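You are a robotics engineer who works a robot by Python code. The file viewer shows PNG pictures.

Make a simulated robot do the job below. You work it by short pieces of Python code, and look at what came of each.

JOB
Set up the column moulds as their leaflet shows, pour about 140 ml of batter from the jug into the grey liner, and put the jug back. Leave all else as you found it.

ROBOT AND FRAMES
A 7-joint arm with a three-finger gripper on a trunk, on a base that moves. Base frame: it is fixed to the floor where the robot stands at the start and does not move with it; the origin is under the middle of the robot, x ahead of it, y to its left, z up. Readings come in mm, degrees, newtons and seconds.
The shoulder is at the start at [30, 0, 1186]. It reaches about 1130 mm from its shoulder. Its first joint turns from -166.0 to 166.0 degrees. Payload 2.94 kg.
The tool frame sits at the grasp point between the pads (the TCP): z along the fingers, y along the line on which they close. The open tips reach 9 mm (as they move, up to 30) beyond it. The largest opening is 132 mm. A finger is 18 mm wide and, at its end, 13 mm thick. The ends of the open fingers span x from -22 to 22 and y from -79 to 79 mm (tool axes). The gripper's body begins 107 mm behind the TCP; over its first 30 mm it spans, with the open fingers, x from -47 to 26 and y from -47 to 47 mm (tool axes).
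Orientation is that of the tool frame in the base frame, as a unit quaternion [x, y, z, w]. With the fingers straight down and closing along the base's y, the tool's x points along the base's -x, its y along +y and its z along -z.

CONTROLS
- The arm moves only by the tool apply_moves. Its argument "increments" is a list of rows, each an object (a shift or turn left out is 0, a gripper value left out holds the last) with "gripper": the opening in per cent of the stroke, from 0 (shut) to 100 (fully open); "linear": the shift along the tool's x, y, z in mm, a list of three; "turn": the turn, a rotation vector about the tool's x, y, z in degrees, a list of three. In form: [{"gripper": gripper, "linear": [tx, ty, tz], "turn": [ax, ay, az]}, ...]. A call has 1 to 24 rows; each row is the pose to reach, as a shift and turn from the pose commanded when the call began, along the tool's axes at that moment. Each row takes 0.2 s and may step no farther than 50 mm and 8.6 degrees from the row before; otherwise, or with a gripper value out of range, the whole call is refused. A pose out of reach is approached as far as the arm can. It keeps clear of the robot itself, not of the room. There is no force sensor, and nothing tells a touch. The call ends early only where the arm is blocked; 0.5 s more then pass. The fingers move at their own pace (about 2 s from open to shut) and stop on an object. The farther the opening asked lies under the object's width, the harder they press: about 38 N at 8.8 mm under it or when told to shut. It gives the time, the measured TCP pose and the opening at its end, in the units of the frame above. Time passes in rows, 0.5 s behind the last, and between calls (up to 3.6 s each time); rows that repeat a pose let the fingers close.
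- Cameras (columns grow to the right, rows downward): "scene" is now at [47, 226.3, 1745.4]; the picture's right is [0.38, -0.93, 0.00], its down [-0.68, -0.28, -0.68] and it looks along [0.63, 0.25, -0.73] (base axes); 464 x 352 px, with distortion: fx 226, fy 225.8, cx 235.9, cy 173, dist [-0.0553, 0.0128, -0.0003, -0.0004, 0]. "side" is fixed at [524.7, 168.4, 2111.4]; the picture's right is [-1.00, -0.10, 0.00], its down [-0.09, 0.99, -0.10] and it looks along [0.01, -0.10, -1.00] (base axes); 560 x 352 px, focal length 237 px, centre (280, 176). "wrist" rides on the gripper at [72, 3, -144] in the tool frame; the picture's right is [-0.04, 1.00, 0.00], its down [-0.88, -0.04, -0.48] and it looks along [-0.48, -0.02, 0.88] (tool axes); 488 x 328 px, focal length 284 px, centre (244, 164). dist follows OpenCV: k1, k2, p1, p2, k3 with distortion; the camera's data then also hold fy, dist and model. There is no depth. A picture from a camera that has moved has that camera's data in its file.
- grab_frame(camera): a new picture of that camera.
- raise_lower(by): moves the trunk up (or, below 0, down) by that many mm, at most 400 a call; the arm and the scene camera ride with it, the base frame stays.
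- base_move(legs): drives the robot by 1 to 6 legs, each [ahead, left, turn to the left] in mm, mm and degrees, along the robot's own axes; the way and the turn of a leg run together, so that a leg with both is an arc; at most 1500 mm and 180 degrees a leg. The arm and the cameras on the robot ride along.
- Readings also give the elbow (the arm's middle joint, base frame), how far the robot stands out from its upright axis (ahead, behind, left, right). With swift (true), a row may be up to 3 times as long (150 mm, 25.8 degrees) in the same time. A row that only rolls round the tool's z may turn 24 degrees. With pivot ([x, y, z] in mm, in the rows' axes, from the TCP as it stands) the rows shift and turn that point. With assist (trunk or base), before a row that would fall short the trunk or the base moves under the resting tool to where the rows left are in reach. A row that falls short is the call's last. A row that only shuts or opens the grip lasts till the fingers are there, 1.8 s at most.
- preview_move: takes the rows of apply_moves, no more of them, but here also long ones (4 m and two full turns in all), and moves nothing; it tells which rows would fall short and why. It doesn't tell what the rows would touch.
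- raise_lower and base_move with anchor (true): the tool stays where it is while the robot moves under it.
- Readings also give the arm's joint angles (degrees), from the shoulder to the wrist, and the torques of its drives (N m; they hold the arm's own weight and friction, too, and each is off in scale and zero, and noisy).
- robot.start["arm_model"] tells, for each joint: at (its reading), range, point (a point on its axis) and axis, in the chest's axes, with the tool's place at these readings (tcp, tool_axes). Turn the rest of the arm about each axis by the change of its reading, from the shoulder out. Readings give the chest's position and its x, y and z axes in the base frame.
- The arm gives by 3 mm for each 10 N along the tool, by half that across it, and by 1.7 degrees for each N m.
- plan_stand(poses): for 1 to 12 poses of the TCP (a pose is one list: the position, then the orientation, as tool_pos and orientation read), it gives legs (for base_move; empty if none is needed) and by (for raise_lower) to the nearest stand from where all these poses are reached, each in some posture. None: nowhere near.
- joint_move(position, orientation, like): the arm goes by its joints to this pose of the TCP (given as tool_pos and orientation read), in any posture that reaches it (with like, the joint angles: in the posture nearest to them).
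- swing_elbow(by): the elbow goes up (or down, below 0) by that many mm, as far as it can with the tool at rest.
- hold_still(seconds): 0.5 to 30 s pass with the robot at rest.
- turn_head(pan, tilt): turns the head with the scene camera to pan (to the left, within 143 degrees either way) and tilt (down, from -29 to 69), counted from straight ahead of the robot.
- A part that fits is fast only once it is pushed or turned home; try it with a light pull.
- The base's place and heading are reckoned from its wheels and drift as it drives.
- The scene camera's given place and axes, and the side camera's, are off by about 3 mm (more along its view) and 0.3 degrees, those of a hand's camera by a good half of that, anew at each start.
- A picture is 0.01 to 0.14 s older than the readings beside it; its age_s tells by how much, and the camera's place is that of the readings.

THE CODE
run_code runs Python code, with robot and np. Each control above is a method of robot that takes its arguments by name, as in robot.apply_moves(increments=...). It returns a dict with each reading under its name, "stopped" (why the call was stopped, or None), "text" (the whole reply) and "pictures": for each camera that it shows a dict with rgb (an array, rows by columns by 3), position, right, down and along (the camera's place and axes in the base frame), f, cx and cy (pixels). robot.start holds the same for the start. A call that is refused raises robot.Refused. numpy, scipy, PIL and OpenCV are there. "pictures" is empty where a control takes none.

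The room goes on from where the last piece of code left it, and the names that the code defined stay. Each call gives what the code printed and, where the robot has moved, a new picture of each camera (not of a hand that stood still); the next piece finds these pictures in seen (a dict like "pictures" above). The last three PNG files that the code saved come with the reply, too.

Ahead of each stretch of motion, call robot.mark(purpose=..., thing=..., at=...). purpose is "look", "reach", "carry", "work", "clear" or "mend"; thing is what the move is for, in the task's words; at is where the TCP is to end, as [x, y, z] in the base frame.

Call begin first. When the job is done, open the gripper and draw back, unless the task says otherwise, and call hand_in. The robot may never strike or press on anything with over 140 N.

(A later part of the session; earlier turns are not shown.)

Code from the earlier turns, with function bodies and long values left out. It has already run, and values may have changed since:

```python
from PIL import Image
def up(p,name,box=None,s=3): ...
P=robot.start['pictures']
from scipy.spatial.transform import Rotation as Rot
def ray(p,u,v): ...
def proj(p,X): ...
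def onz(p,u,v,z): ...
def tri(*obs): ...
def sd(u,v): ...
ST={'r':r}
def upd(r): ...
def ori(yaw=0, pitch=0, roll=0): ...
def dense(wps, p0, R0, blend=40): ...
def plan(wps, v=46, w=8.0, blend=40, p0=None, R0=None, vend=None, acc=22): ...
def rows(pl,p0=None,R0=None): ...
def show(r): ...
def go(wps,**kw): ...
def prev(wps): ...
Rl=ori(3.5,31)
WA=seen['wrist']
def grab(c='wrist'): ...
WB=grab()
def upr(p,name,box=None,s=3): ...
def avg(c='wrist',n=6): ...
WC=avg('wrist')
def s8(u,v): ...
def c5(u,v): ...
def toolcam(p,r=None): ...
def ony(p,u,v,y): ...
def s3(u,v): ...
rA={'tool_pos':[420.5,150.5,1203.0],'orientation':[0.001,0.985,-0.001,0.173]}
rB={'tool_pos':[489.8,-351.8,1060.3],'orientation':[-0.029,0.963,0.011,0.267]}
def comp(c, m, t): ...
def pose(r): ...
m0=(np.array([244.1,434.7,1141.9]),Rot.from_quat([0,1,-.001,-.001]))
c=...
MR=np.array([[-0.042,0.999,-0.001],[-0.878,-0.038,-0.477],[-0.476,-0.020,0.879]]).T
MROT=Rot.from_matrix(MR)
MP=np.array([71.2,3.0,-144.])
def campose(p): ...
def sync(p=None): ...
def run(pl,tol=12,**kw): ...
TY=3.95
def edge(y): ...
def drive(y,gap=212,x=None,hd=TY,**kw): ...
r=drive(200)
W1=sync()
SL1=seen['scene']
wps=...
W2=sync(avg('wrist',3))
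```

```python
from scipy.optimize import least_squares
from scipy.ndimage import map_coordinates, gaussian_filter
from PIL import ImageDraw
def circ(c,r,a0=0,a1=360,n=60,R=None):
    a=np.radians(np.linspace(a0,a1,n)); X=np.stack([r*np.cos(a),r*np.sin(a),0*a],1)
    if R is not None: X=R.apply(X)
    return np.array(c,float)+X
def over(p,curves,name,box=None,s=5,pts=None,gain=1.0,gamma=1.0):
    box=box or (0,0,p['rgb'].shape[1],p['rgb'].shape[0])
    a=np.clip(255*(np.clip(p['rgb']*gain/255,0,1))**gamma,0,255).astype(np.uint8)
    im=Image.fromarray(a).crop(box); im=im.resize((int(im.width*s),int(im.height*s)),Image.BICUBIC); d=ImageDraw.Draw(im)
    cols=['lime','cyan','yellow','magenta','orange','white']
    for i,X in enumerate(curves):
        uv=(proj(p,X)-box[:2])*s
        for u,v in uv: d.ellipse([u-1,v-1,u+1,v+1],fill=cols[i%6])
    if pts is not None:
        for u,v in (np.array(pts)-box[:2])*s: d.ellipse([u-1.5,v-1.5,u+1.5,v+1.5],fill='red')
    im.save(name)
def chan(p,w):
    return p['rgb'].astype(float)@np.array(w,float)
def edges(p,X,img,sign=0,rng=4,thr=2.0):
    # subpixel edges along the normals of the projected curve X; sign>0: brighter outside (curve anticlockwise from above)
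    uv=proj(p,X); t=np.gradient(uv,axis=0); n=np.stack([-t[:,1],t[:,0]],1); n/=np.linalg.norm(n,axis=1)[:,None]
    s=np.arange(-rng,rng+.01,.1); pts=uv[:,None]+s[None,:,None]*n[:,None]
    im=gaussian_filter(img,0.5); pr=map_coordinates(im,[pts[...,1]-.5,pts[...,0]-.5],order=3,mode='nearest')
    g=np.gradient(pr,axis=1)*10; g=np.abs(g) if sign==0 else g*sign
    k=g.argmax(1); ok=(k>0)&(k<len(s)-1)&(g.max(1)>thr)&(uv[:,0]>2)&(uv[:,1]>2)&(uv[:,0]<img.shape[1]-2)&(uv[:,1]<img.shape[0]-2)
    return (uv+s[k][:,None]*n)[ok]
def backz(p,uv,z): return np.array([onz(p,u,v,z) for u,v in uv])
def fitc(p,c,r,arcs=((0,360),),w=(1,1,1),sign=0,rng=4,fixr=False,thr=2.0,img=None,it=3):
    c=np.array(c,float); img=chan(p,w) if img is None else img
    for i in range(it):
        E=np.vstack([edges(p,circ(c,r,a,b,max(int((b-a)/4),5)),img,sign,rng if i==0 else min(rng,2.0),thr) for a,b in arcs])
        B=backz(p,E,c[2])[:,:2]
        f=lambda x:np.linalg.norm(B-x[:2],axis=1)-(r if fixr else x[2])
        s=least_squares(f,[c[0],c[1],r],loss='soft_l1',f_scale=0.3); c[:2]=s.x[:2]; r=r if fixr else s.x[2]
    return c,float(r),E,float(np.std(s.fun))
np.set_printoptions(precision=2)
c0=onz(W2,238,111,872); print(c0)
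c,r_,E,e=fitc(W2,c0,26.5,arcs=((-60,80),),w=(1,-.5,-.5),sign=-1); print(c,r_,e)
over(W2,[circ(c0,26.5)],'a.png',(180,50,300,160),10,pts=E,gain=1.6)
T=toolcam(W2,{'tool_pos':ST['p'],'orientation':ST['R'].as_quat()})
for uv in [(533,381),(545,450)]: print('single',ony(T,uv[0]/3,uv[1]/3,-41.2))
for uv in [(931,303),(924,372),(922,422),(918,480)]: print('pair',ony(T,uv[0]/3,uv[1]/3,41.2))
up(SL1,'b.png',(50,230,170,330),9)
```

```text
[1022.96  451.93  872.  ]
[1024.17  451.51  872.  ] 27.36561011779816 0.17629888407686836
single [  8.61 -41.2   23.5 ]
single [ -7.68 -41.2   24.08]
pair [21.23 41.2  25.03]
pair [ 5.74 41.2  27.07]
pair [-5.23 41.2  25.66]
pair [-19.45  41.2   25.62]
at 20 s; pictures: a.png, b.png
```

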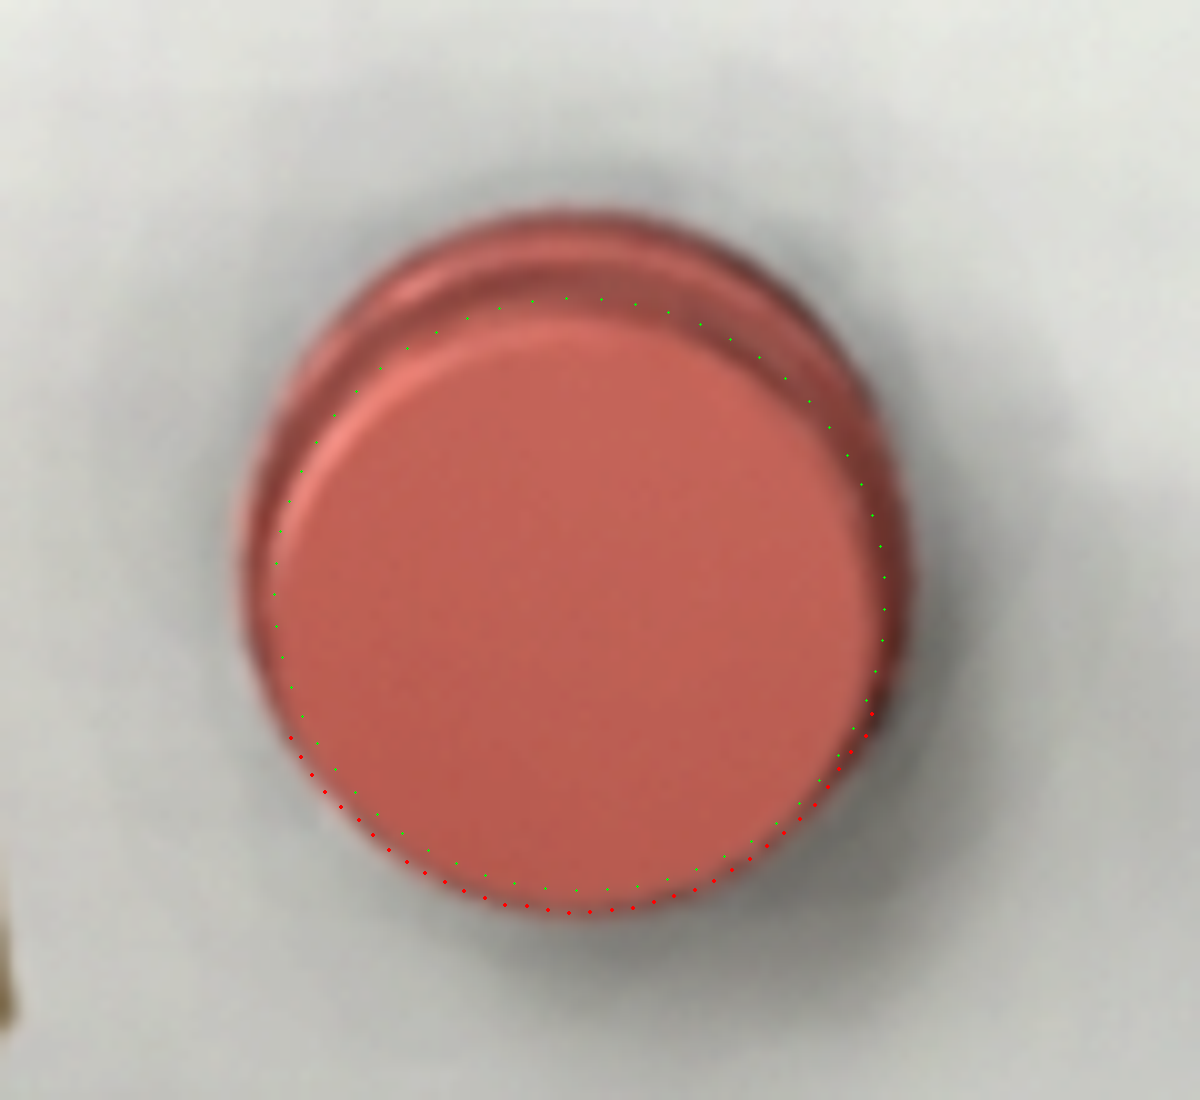

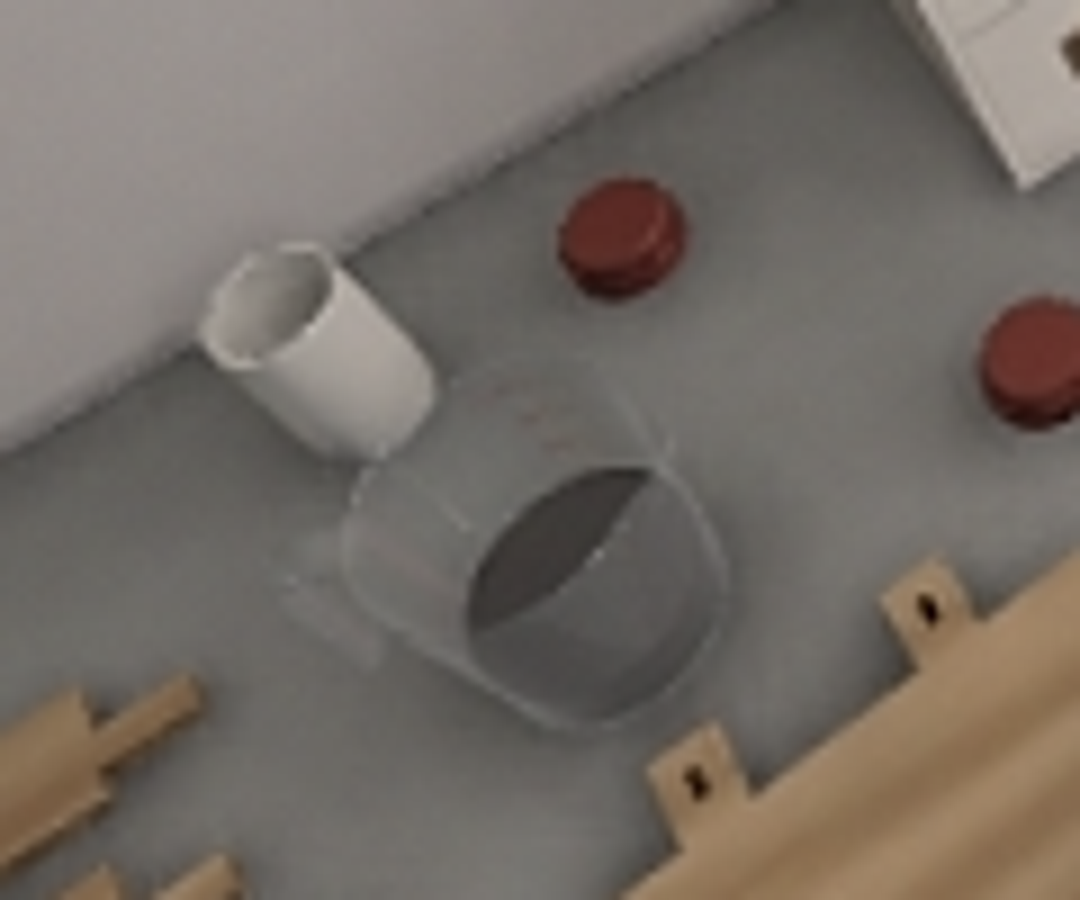

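```python
go([((1024,451.5,915),ori(10,0),57)])
W3=sync(avg('wrist',3))
for z in (866,869,872,875,878):
    c2,r2,E2,e2=fitc(W2,onz(W2,238.2,111.5,z),27.3,arcs=((-60,80),),w=(1,-.5,-.5),sign=-1)
    c3,r3,E3,e3=fitc(W3,c2,r2,arcs=((-60,80),),w=(1,-.5,-.5),sign=-1,rng=6)
    print(z,c2,round(r2,2),c3,round(r3,2),round(e3,2))
up(W3,'a.png',(150,50,340,220),7)
```

```text
t 21.4 pos [1025.1, 453.9, 913.4] q [-0.089, 0.996, 0.001, -0.001] w 74.8 J [-14.2, 61.3, 18.6, 46.8, 0.2, 52.9, 8.0] T [-3.35, -41.24, -25.54, -12.65, 0.08, 0.24, 0.06] elbow [680.3, 338.8, 1401.7] base [248.2, 206.5, 4.1] trunk [-360.0, 180.0]  
sync: act-cmd [-0.41  1.12 -2.3 ] [0.08 0.09 0.09] act [1023.59  452.62  912.7 ]
866 [1026.2  451.6  866. ] 28.02 [1026.92  453.71  866.  ] 27.28 0.14
869 [1025.19  451.56  869.  ] 27.69 [1025.77  453.53  869.  ] 26.83 0.14
872 [1024.22  451.52  872.  ] 27.34 [1024.59  453.35  872.  ] 26.43 0.14
875 [1023.24  451.48  875.  ] 26.99 [1023.44  453.19  875.  ] 25.99 0.14
878 [1022.21  451.42  878.  ] 26.67 [1022.28  453.01  878.  ] 25.56 0.14
at 21 s; pictures: scene, wrist, side, a.png
```

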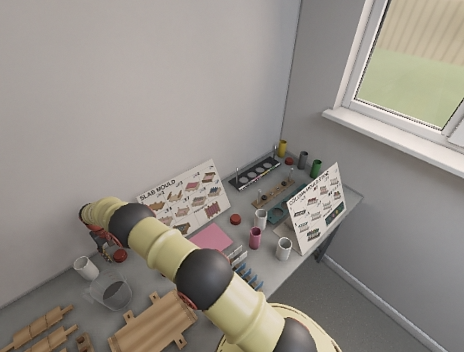

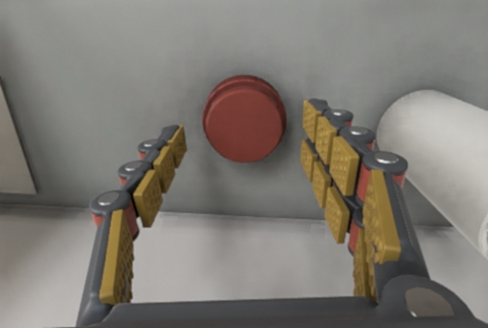

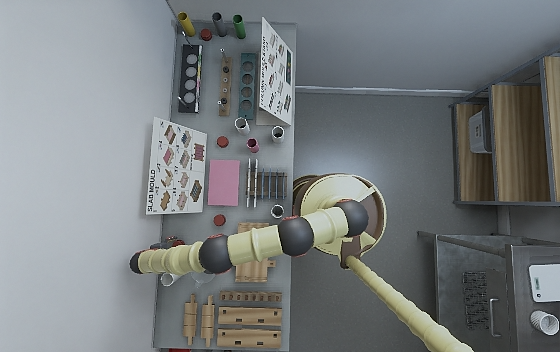

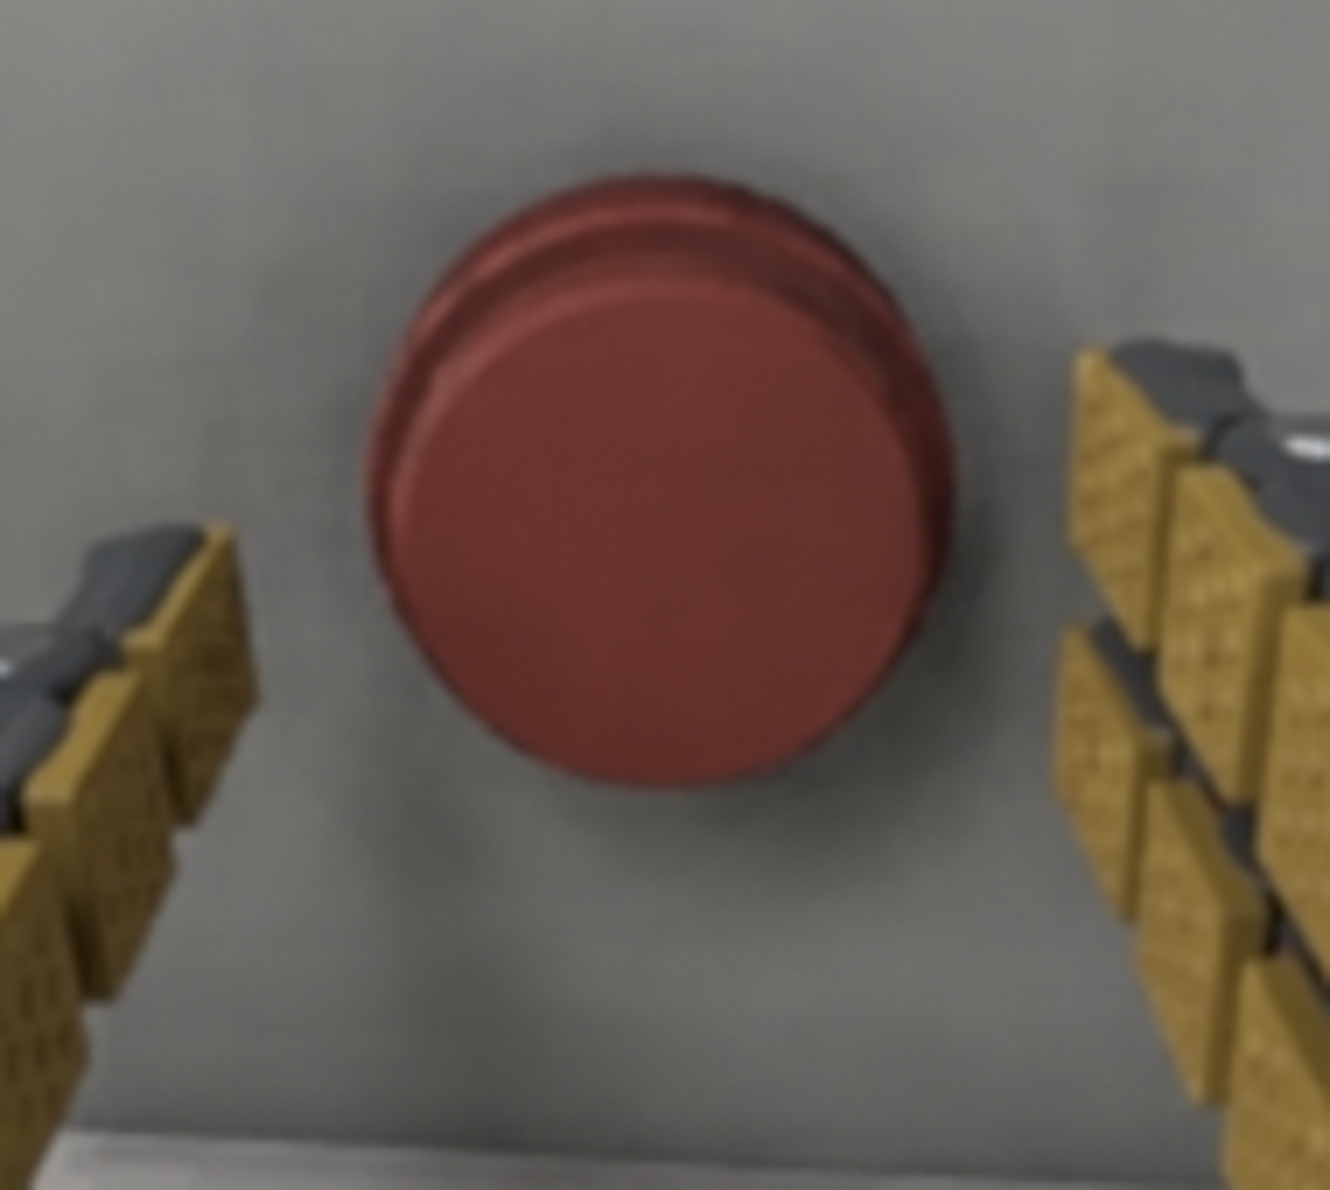

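```python
def setcam(p,pos,R):
    q=dict(p); Rc=(R*MROT).as_matrix(); q['position']=np.array(pos,float)+R.apply(MP); q['right'],q['down'],q['along']=Rc[:,0],Rc[:,1],Rc[:,2]; q['tp']=np.array(pos,float); q['tR']=R; return q
RES=[]
def look(n=3):
    p=avg('wrist',n); a,R=campose(p); rp,rR=pose(ST['r'])
    res=np.r_[a-ST['p'],np.degrees((R*ST['R'].inv()).as_rotvec())]; res2=np.r_[rp-ST['p'],np.degrees((rR*ST['R'].inv()).as_rotvec())]
    RES.append((res+res2)/2); print('res cam',res,'tool',res2,'mean',np.mean(RES[-8:],0))
    q=setcam(p,ST['p'],ST['R']); q['raw']=p; return q
def drive(y,gap=212,x=None,hd=TY,**kw):
    x=edge(y)-gap if x is None else x
    bx,by,h=ST['r']['robot x, y, heading']; th=np.radians(hd-h)
    d=Rot.from_euler('z',-(np.radians(h)+th/2)).apply([x-bx,y-by,0])/np.sinc(th/2/np.pi)
    r=robot.base_move(legs=[[float(d[0]),float(d[1]),float(hd-h)]],**kw); show(r); ST['r']=r
    b2=r['robot x, y, heading']; D=Rot.from_euler('z',b2[2]-h,degrees=True)
    ST['p']=D.apply(ST['p']-[bx,by,0])+[b2[0],b2[1],0]; ST['R']=D*ST['R']
    if r['stopped']: print(r['text']); raise RuntimeError('base stopped')
    return r
off=np.array([0.3,0.1,-1.6])
ST['p']=np.array([1024,451.5,915])+off; ST['R']=ori(10,0)
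p2,R2=campose(W2); W2c=setcam(W2,p2+off,R2); W3c=setcam(W3,ST['p'],ST['R'])
red=(1,-.5,-.5)
for z in (860,863,866,869,872,875):
    c2,r2,E2,e2=fitc(W2c,onz(W2c,238.2,111.5,z),27.3,arcs=((-60,80),),w=red,sign=-1)
    c3,r3,E3,e3=fitc(W3c,c2,r2,arcs=((-45,65),),w=red,sign=-1,rng=6)
    f2=fitc(W2c,c2-[0,0,20],30.5,arcs=((110,270),),w=red,sign=-1,rng=6); f3=fitc(W3c,c2-[0,0,20],30.5,arcs=((110,270),),w=red,sign=-1,rng=6)
    print(z,c2,round(r2,2),c3,round(r3,2),'| foot',f2[0],round(f2[1],2),f3[0],round(f3[1],2))
```

```text
860 [1027.94  451.77  860.  ] 28.52 [1030.56  453.03  860.  ] 28.03 | foot [1027.81  451.3   840.  ] 31.82 [1028.16  452.26  840.  ] 32.32
863 [1026.97  451.73  863.  ] 28.17 [1029.38  452.86  863.  ] 27.61 | foot [1026.92  451.26  843.  ] 31.49 [1027.15  452.13  843.  ] 31.88
866 [1025.92  451.68  866.  ] 27.86 [1028.27  452.71  866.  ] 27.14 | foot [1025.98  451.22  846.  ] 31.11 [1026.12  451.99  846.  ] 31.44
869 [1024.97  451.64  869.  ] 27.51 [1027.05  452.53  869.  ] 26.75 | foot [1025.08  451.19  849.  ] 30.76 [1025.09  451.85  849.  ] 30.99
872 [1023.94  451.6   872.  ] 27.19 [1025.92  452.37  872.  ] 26.3 | foot [1024.16  451.16  852.  ] 30.4 [1024.07  451.71  852.  ] 30.55
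875 [1022.99  451.55  875.  ] 26.83 [1024.71  452.2   875.  ] 25.9 | foot [1023.24  451.12  855.  ] 30.04 [1023.04  451.57  855.  ] 30.1
at 21 s; pictures: none, as the robot has not moved
```

```python
def pc(w): return float(np.clip(w/1.32,0,100))
def grip(w): return [(ST['p'].copy(),ST['R'],pc(w))]
def withgrip(pl,w,n=1): return pl+[(pl[-1][0],pl[-1][1],pc(w))]*n
run(withgrip(plan([((1024.6,452,891),ori(10,0))],acc=12),46))
G1=look(); up(G1,'a.png',(130,50,360,250),6)
```

```text
t 23.2 pos [1025.1, 454.7, 890.5] q [-0.089, 0.996, 0.0, -0.001] w 58.8 J [-14.2, 63.9, 18.4, 45.2, 0.1, 52.2, 8.0] T [-2.81, -40.91, -24.9, -12.93, -0.01, 0.28, 0.01] elbow [681.6, 340.7, 1382.2] base [248.2, 206.5, 4.1] trunk [-360.0, 180.0]  
res cam [ 0.5   0.52 -1.76 -0.08  0.12  0.18] tool [ 0.5   2.7  -0.5  -0.01  0.11  0.21] mean [ 0.5   1.61 -1.13 -0.05  0.12  0.19]
at 23 s; pictures: scene, wrist, side, a.png
```

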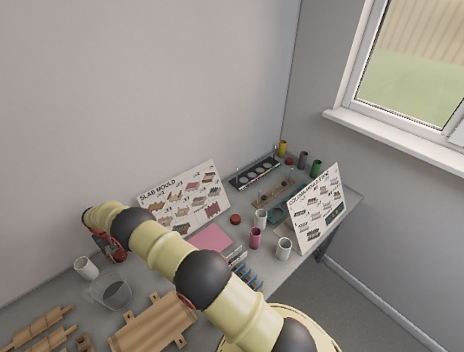

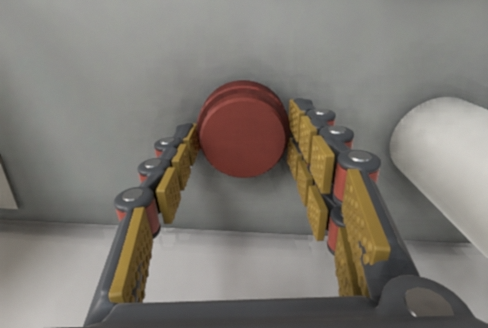

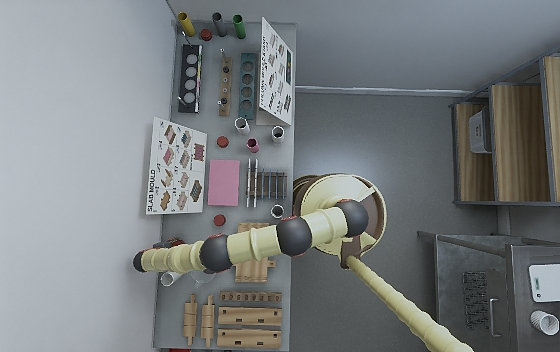

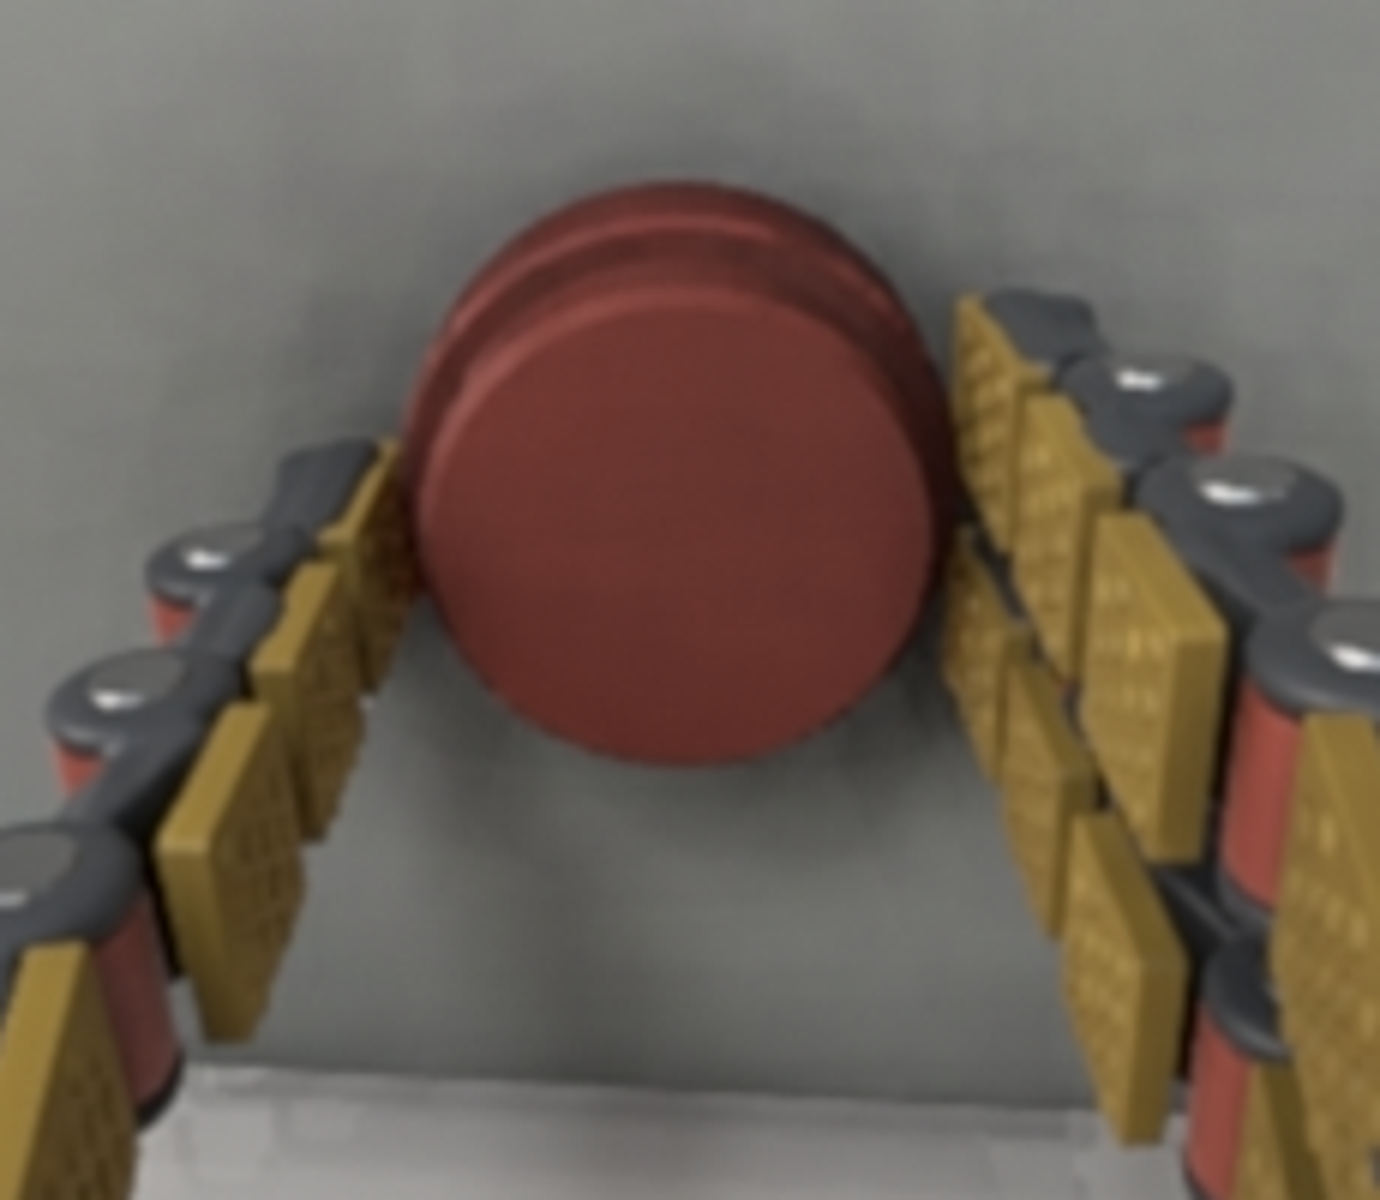

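```python
def tcam(p): return setcam(p,np.zeros(3),Rot.identity())
T=tcam(G1)
for uv in [(392,442)]: print('single',ony(T,130+uv[0]/6,50+uv[1]/6,-30))
for uv in [(960,298),(956,450),(945,660)]: print('pair',ony(T,130+uv[0]/6,50+uv[1]/6,30))
for z in (846,849,852,855):
    f=fitc(G1,(1024.6,452,z),30.5,arcs=((130,250),),w=red,sign=-1,rng=5); print(z,f[0],f[1],f[3])
for z in (869,872,875):
    f=fitc(G1,(1024.6,452,z),27,arcs=((-45,65),),w=red,sign=-1,rng=5); print(z,f[0],f[1],f[3])
c=np.array([1024.6,452.2,0])
over(G1,[circ(c+[0,0,850],30.5,100,280),circ(c+[0,0,863],30.5,100,280),circ(c+[0,0,874],26.5)],'a.png',(180,70,310,190),10,gain=1.6)
```

```text
single [ 10.05 -30.    24.26]
pair [20.45 30.   32.4 ]
pair [ 3.9  30.   31.43]
pair [-23.42  30.    34.12]
846 [1023.35  451.18  846.  ] 29.582511968052557 0.19909288812267648
849 [1022.28  451.04  849.  ] 29.13319868017823 0.18887516364306398
852 [1021.12  450.85  852.  ] 28.59154900481688 0.235158119616862
855 [1020.05  450.71  855.  ] 28.147375845043168 0.22556829297844055
869 [1026.42  451.93  869.  ] 27.527470028958643 0.12389198219189658
872 [1025.15  451.79  872.  ] 26.995615399885775 0.11669141243597851
875 [1023.83  451.6   875.  ] 26.50578602108464 0.11723653218487201
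at 23 s; pictures: a.png
```

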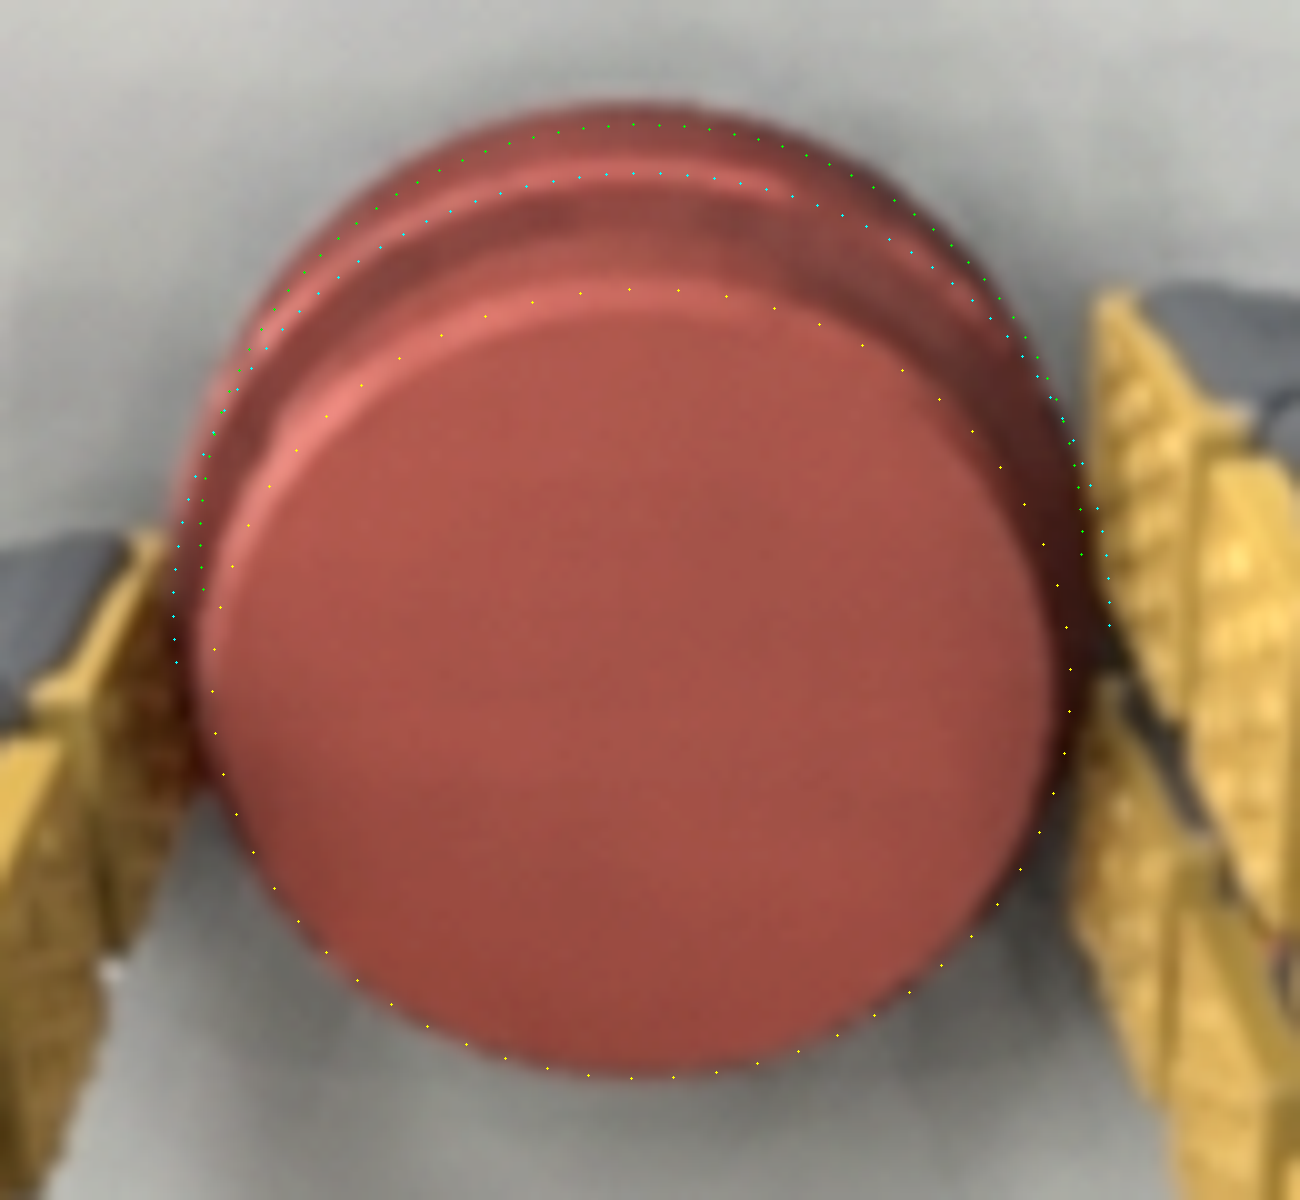

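```python
robot.mark(purpose="carry", thing="red plug to socket 1", at=[1073,-334,895])
r=go([((1024,452,960),ori(10,0))],acc=12)
G2=look(); 
over(G2,[],'a.png',(180,70,310,190),10,gain=1.6)
print(np.abs(G2['rgb'][95:175,205:285].astype(float)-G1['rgb'][95:175,205:285]).mean())
```

```text
t 24.5 pos [1024.7, 454.2, 958.8] q [-0.089, 0.996, 0.0, -0.001] w 58.8 J [-14.2, 57.2, 18.2, 49.0, 0.1, 55.3, 8.0] T [-3.82, -41.67, -26.41, -14.31, 0.09, 0.25, 0.06] elbow [671.3, 337.9, 1432.7] base [248.2, 206.5, 4.1] trunk [-360.0, 180.0]  
res cam [-0.52  0.37 -0.17 -0.04  0.22  0.14] tool [ 0.7   2.2  -1.2  -0.01  0.11  0.21] mean [ 0.29  1.45 -0.91 -0.04  0.14  0.18]
4.080729166666667
at 24 s; pictures: scene, wrist, side, a.png
```

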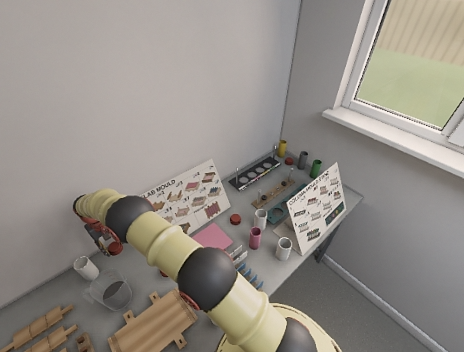

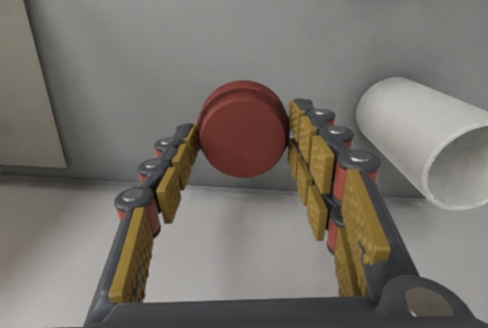

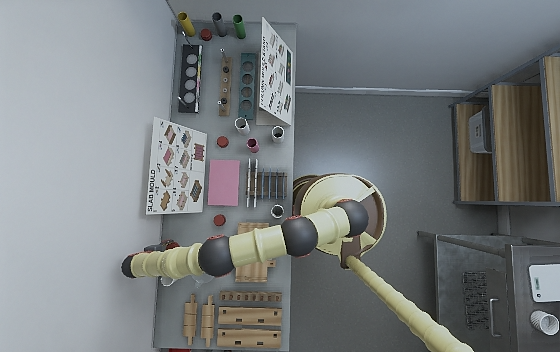

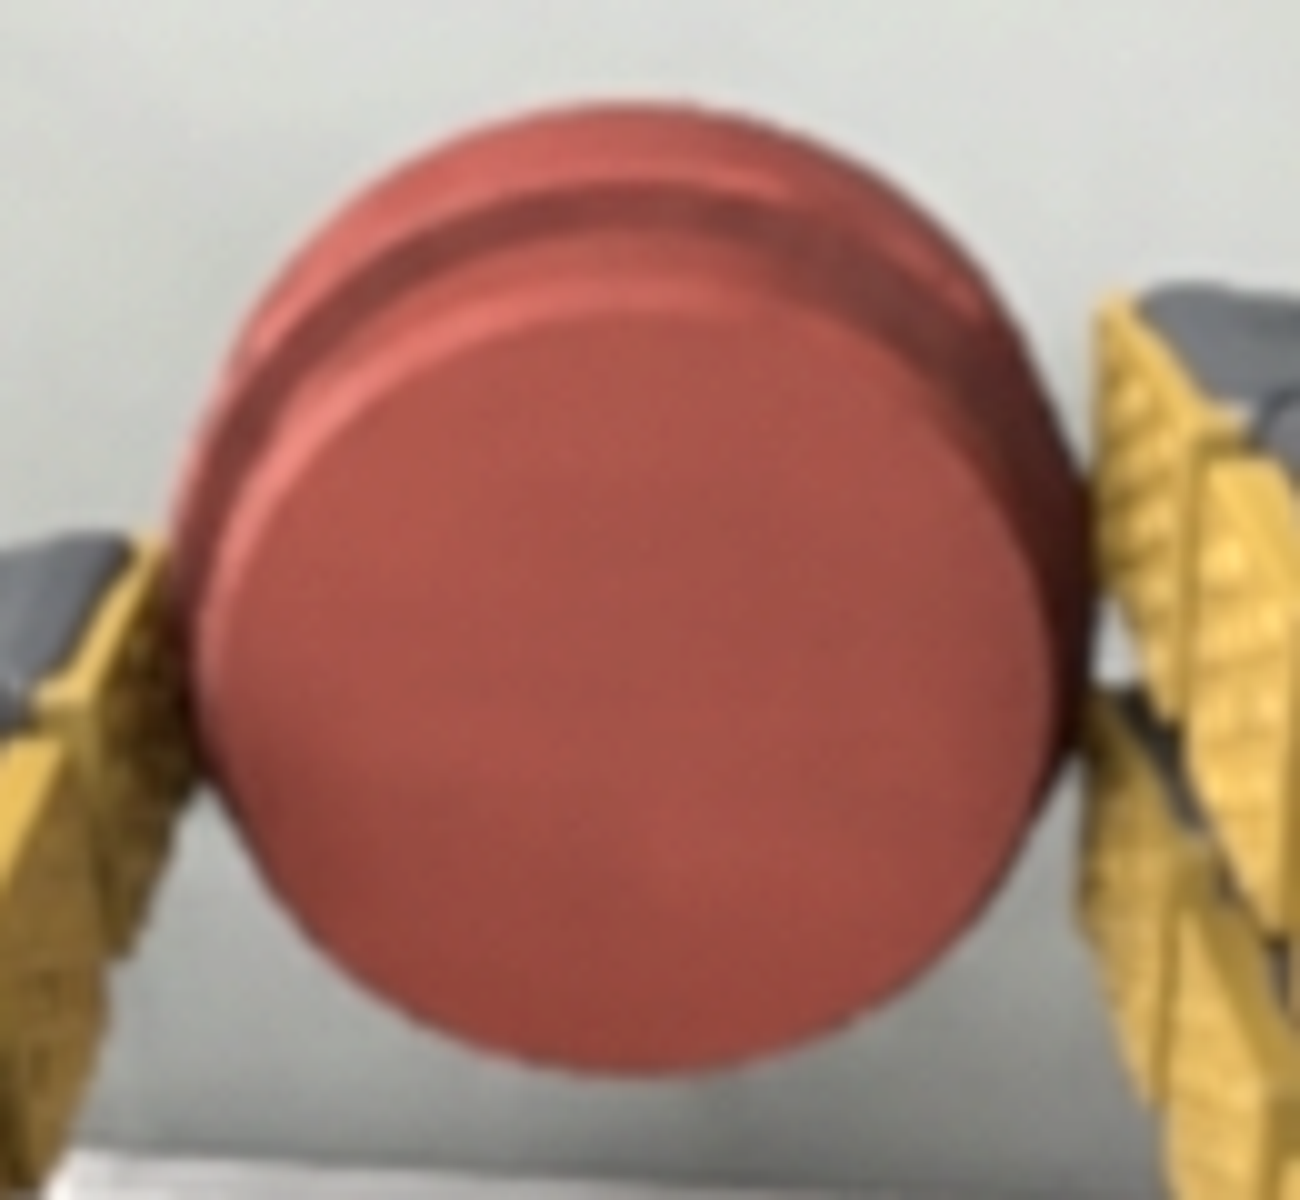

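```python
go([((1000,445,1080),ori(-5,0)),((930,400,1170),ori(-40,0))])
drive(-330)
print(ST['p'])
wps=[((1040,-300,1120),ori(-52,0)),((1073,-334,1050),ori(-52,0)),((1073,-334,960),ori(-52,0))]
prev(wps)
G3=look(); up(G3,'a.png')
```

```text
t 26.7 pos [930.9, 402.0, 1168.1] q [0.339, 0.941, 0.002, 0.001] w 58.8 J [-12.6, 26.7, 21.7, 71.7, 0.0, 59.3, 56.4] T [-3.12, -32.67, -25.26, -14.18, 0.02, 0.23, -0.12] elbow [558.4, 291.6, 1613.6] base [248.2, 206.5, 4.1] trunk [-360.0, 180.0]  
t 30.4 pos [964.3, -150.6, 1169.5] q [0.339, 0.941, 0.002, 0.001] w 58.8 J [-12.6, 26.7, 21.7, 71.7, 0.0, 59.4, 56.3] T [-3.33, -32.84, -25.27, -14.34, 0.14, 0.24, 0.07] elbow [592.4, -261.4, 1611.6] base [281.0, -346.2, 4.1] trunk [-360.0, 180.0]  
[ 962.8 -152.7 1170. ]
every row is in reach
res cam [ 0.51  1.36 -1.28  0.02 -0.25  0.21] tool [ 1.5   2.1  -0.5   0.18 -0.19  0.38] mean [ 0.53  1.54 -0.9   0.01  0.02  0.22]
at 30 s; pictures: scene, wrist, side, a.png
```

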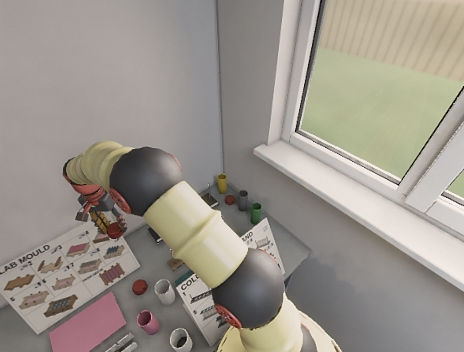

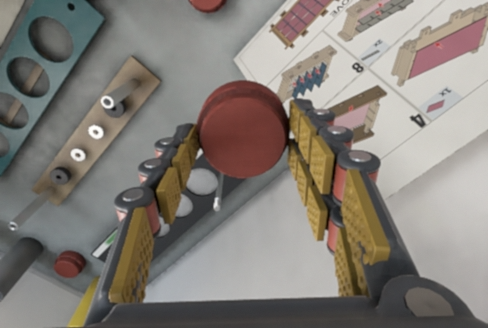

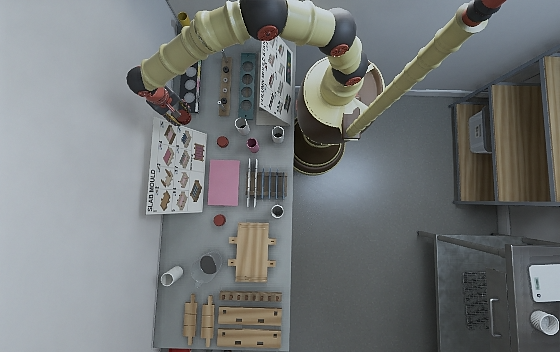

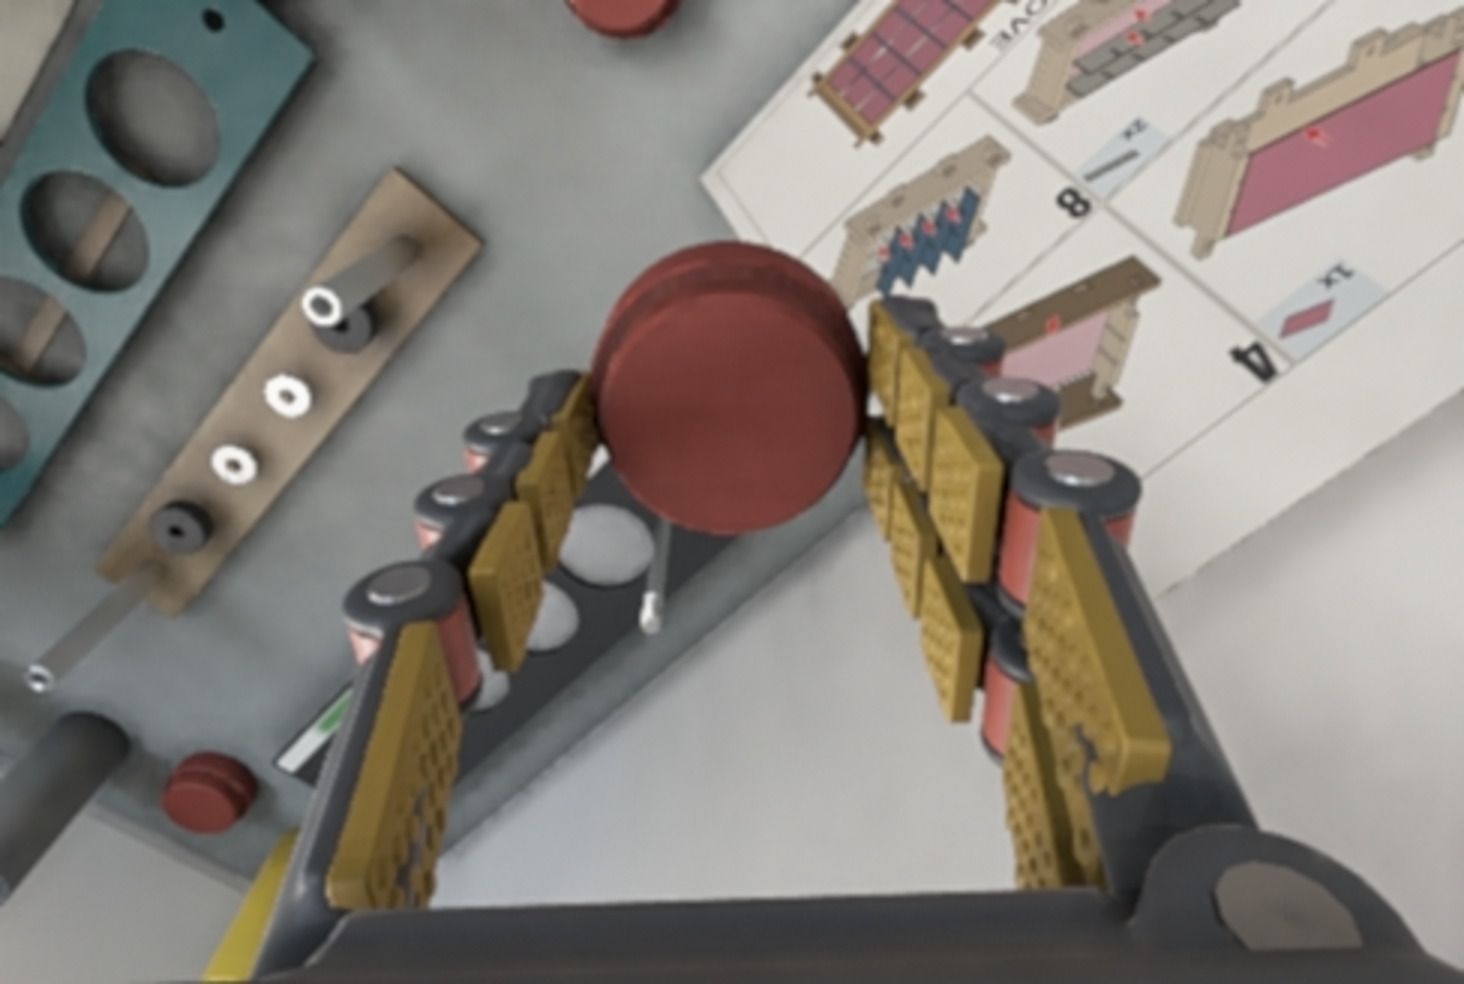

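```python
print(onz(G3,202,181,858))
go([((1045,-300,1120),ori(-52,0)),((1073,-334,1020),ori(-52,0))])
G4=look(); up(G4,'a.png')
```

```text
[1066.34 -354.54  858.  ]
t 32.6 pos [1077.0, -330.8, 1018.5] q [0.437, 0.9, 0.002, 0.002] w 58.8 J [3.1, 48.3, 20.0, 55.5, 0.2, 55.4, 52.7] T [-2.68, -40.46, -26.58, -13.31, 0.26, 0.12, -0.03] elbow [700.4, -338.3, 1487.3] base [281.0, -346.1, 4.1] trunk [-360.0, 180.0]  
res cam [-0.67  3.11 -1.37  0.23 -0.21  0.13] tool [ 4.    3.2  -1.5   0.11 -0.31  0.2 ] mean [ 0.81  1.95 -1.04  0.05 -0.05  0.21]
at 33 s; pictures: scene, wrist, side, a.png
```

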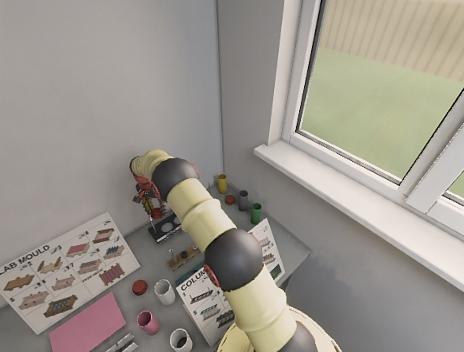

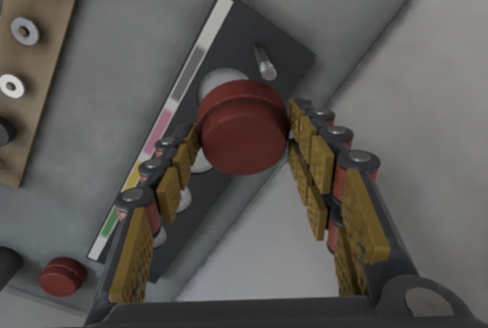

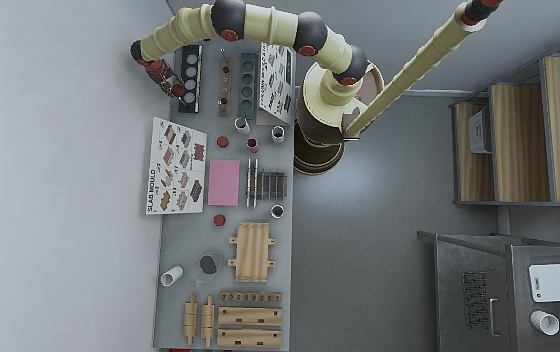

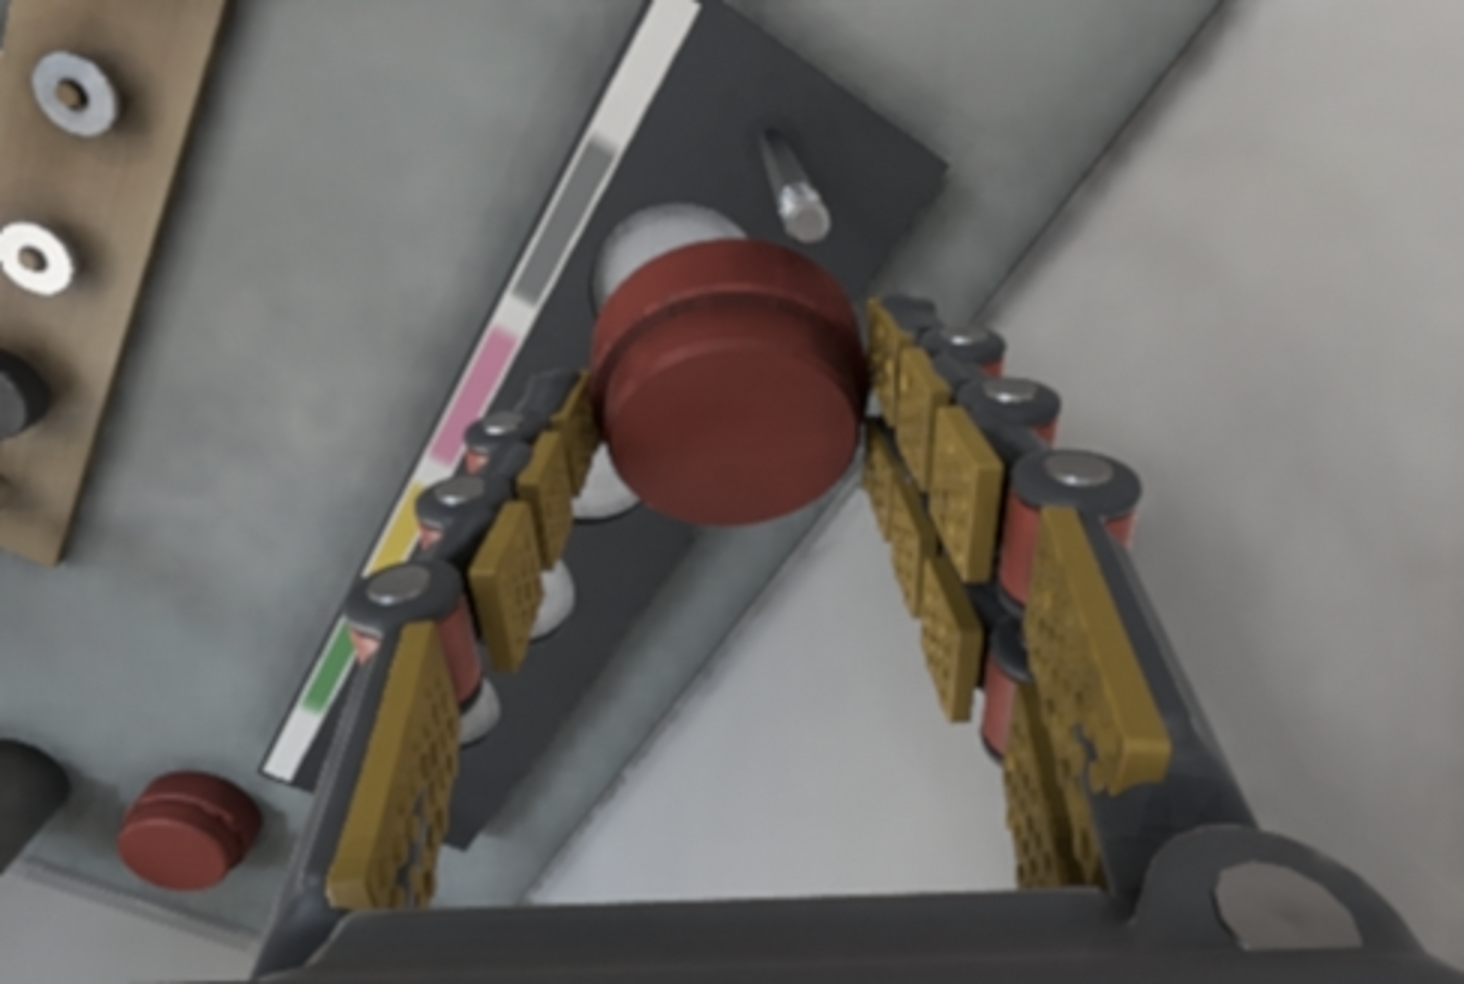

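```python
def toolpic(p):  # picture in a frame like the base's: tool vertical at yaw 0, TCP at origin
    return setcam(p,np.zeros(3),ori(0,0))
def plugcurves(c,tilt):
    R=Rot.from_euler('y',tilt,degrees=True); c=np.array(c,float)
    return [circ(c+R.apply([0,0,-15]),30.6,110,250,R=R),circ(c,30.6,100,260,R=R),circ(c+R.apply([0,0,13]),26.7,R=R)]
T=toolpic(G4)
over(T,plugcurves([-0.5,0,-31],22),'a.png',(180,55,310,190),9,gain=1.9)
over(toolpic(G2),plugcurves([-0.5,0,-31],0),'b.png',(180,55,310,190),9,gain=1.6)
over(G4,[],'c.png',(30,245,100,305),14,gain=1.9)
print('rodtop',tri((G3,651/3,622/3),(G4,806/3,221/3)))
print('corner',tri((G3,277/3,763/3),(G4,264/3,771/3)))
print('washer',tri((G3,288/3,396/3),(G4,74/3,94/3)),tri((G3,233/3,465/3),(G4,35/3,259/3)))
print('plugR',tri((G3,203/3,803/3),(G4,177/3,846/3)))
```

```text
rodtop (array([1061.54, -293.43,  998.49]), [0.2, 0.2])
corner (array([1030.59, -655.04,  872.37]), [0.6, 0.6])
washer (array([ 875.21, -408.81,  871.26]), [0.7, 0.7]) (array([ 878.28, -469.52,  870.74]), [0.4, 0.4])
plugR (array([1014.68, -717.96,  880.82]), [0.4, 0.4])
at 33 s; pictures: a.png, b.png, c.png
```

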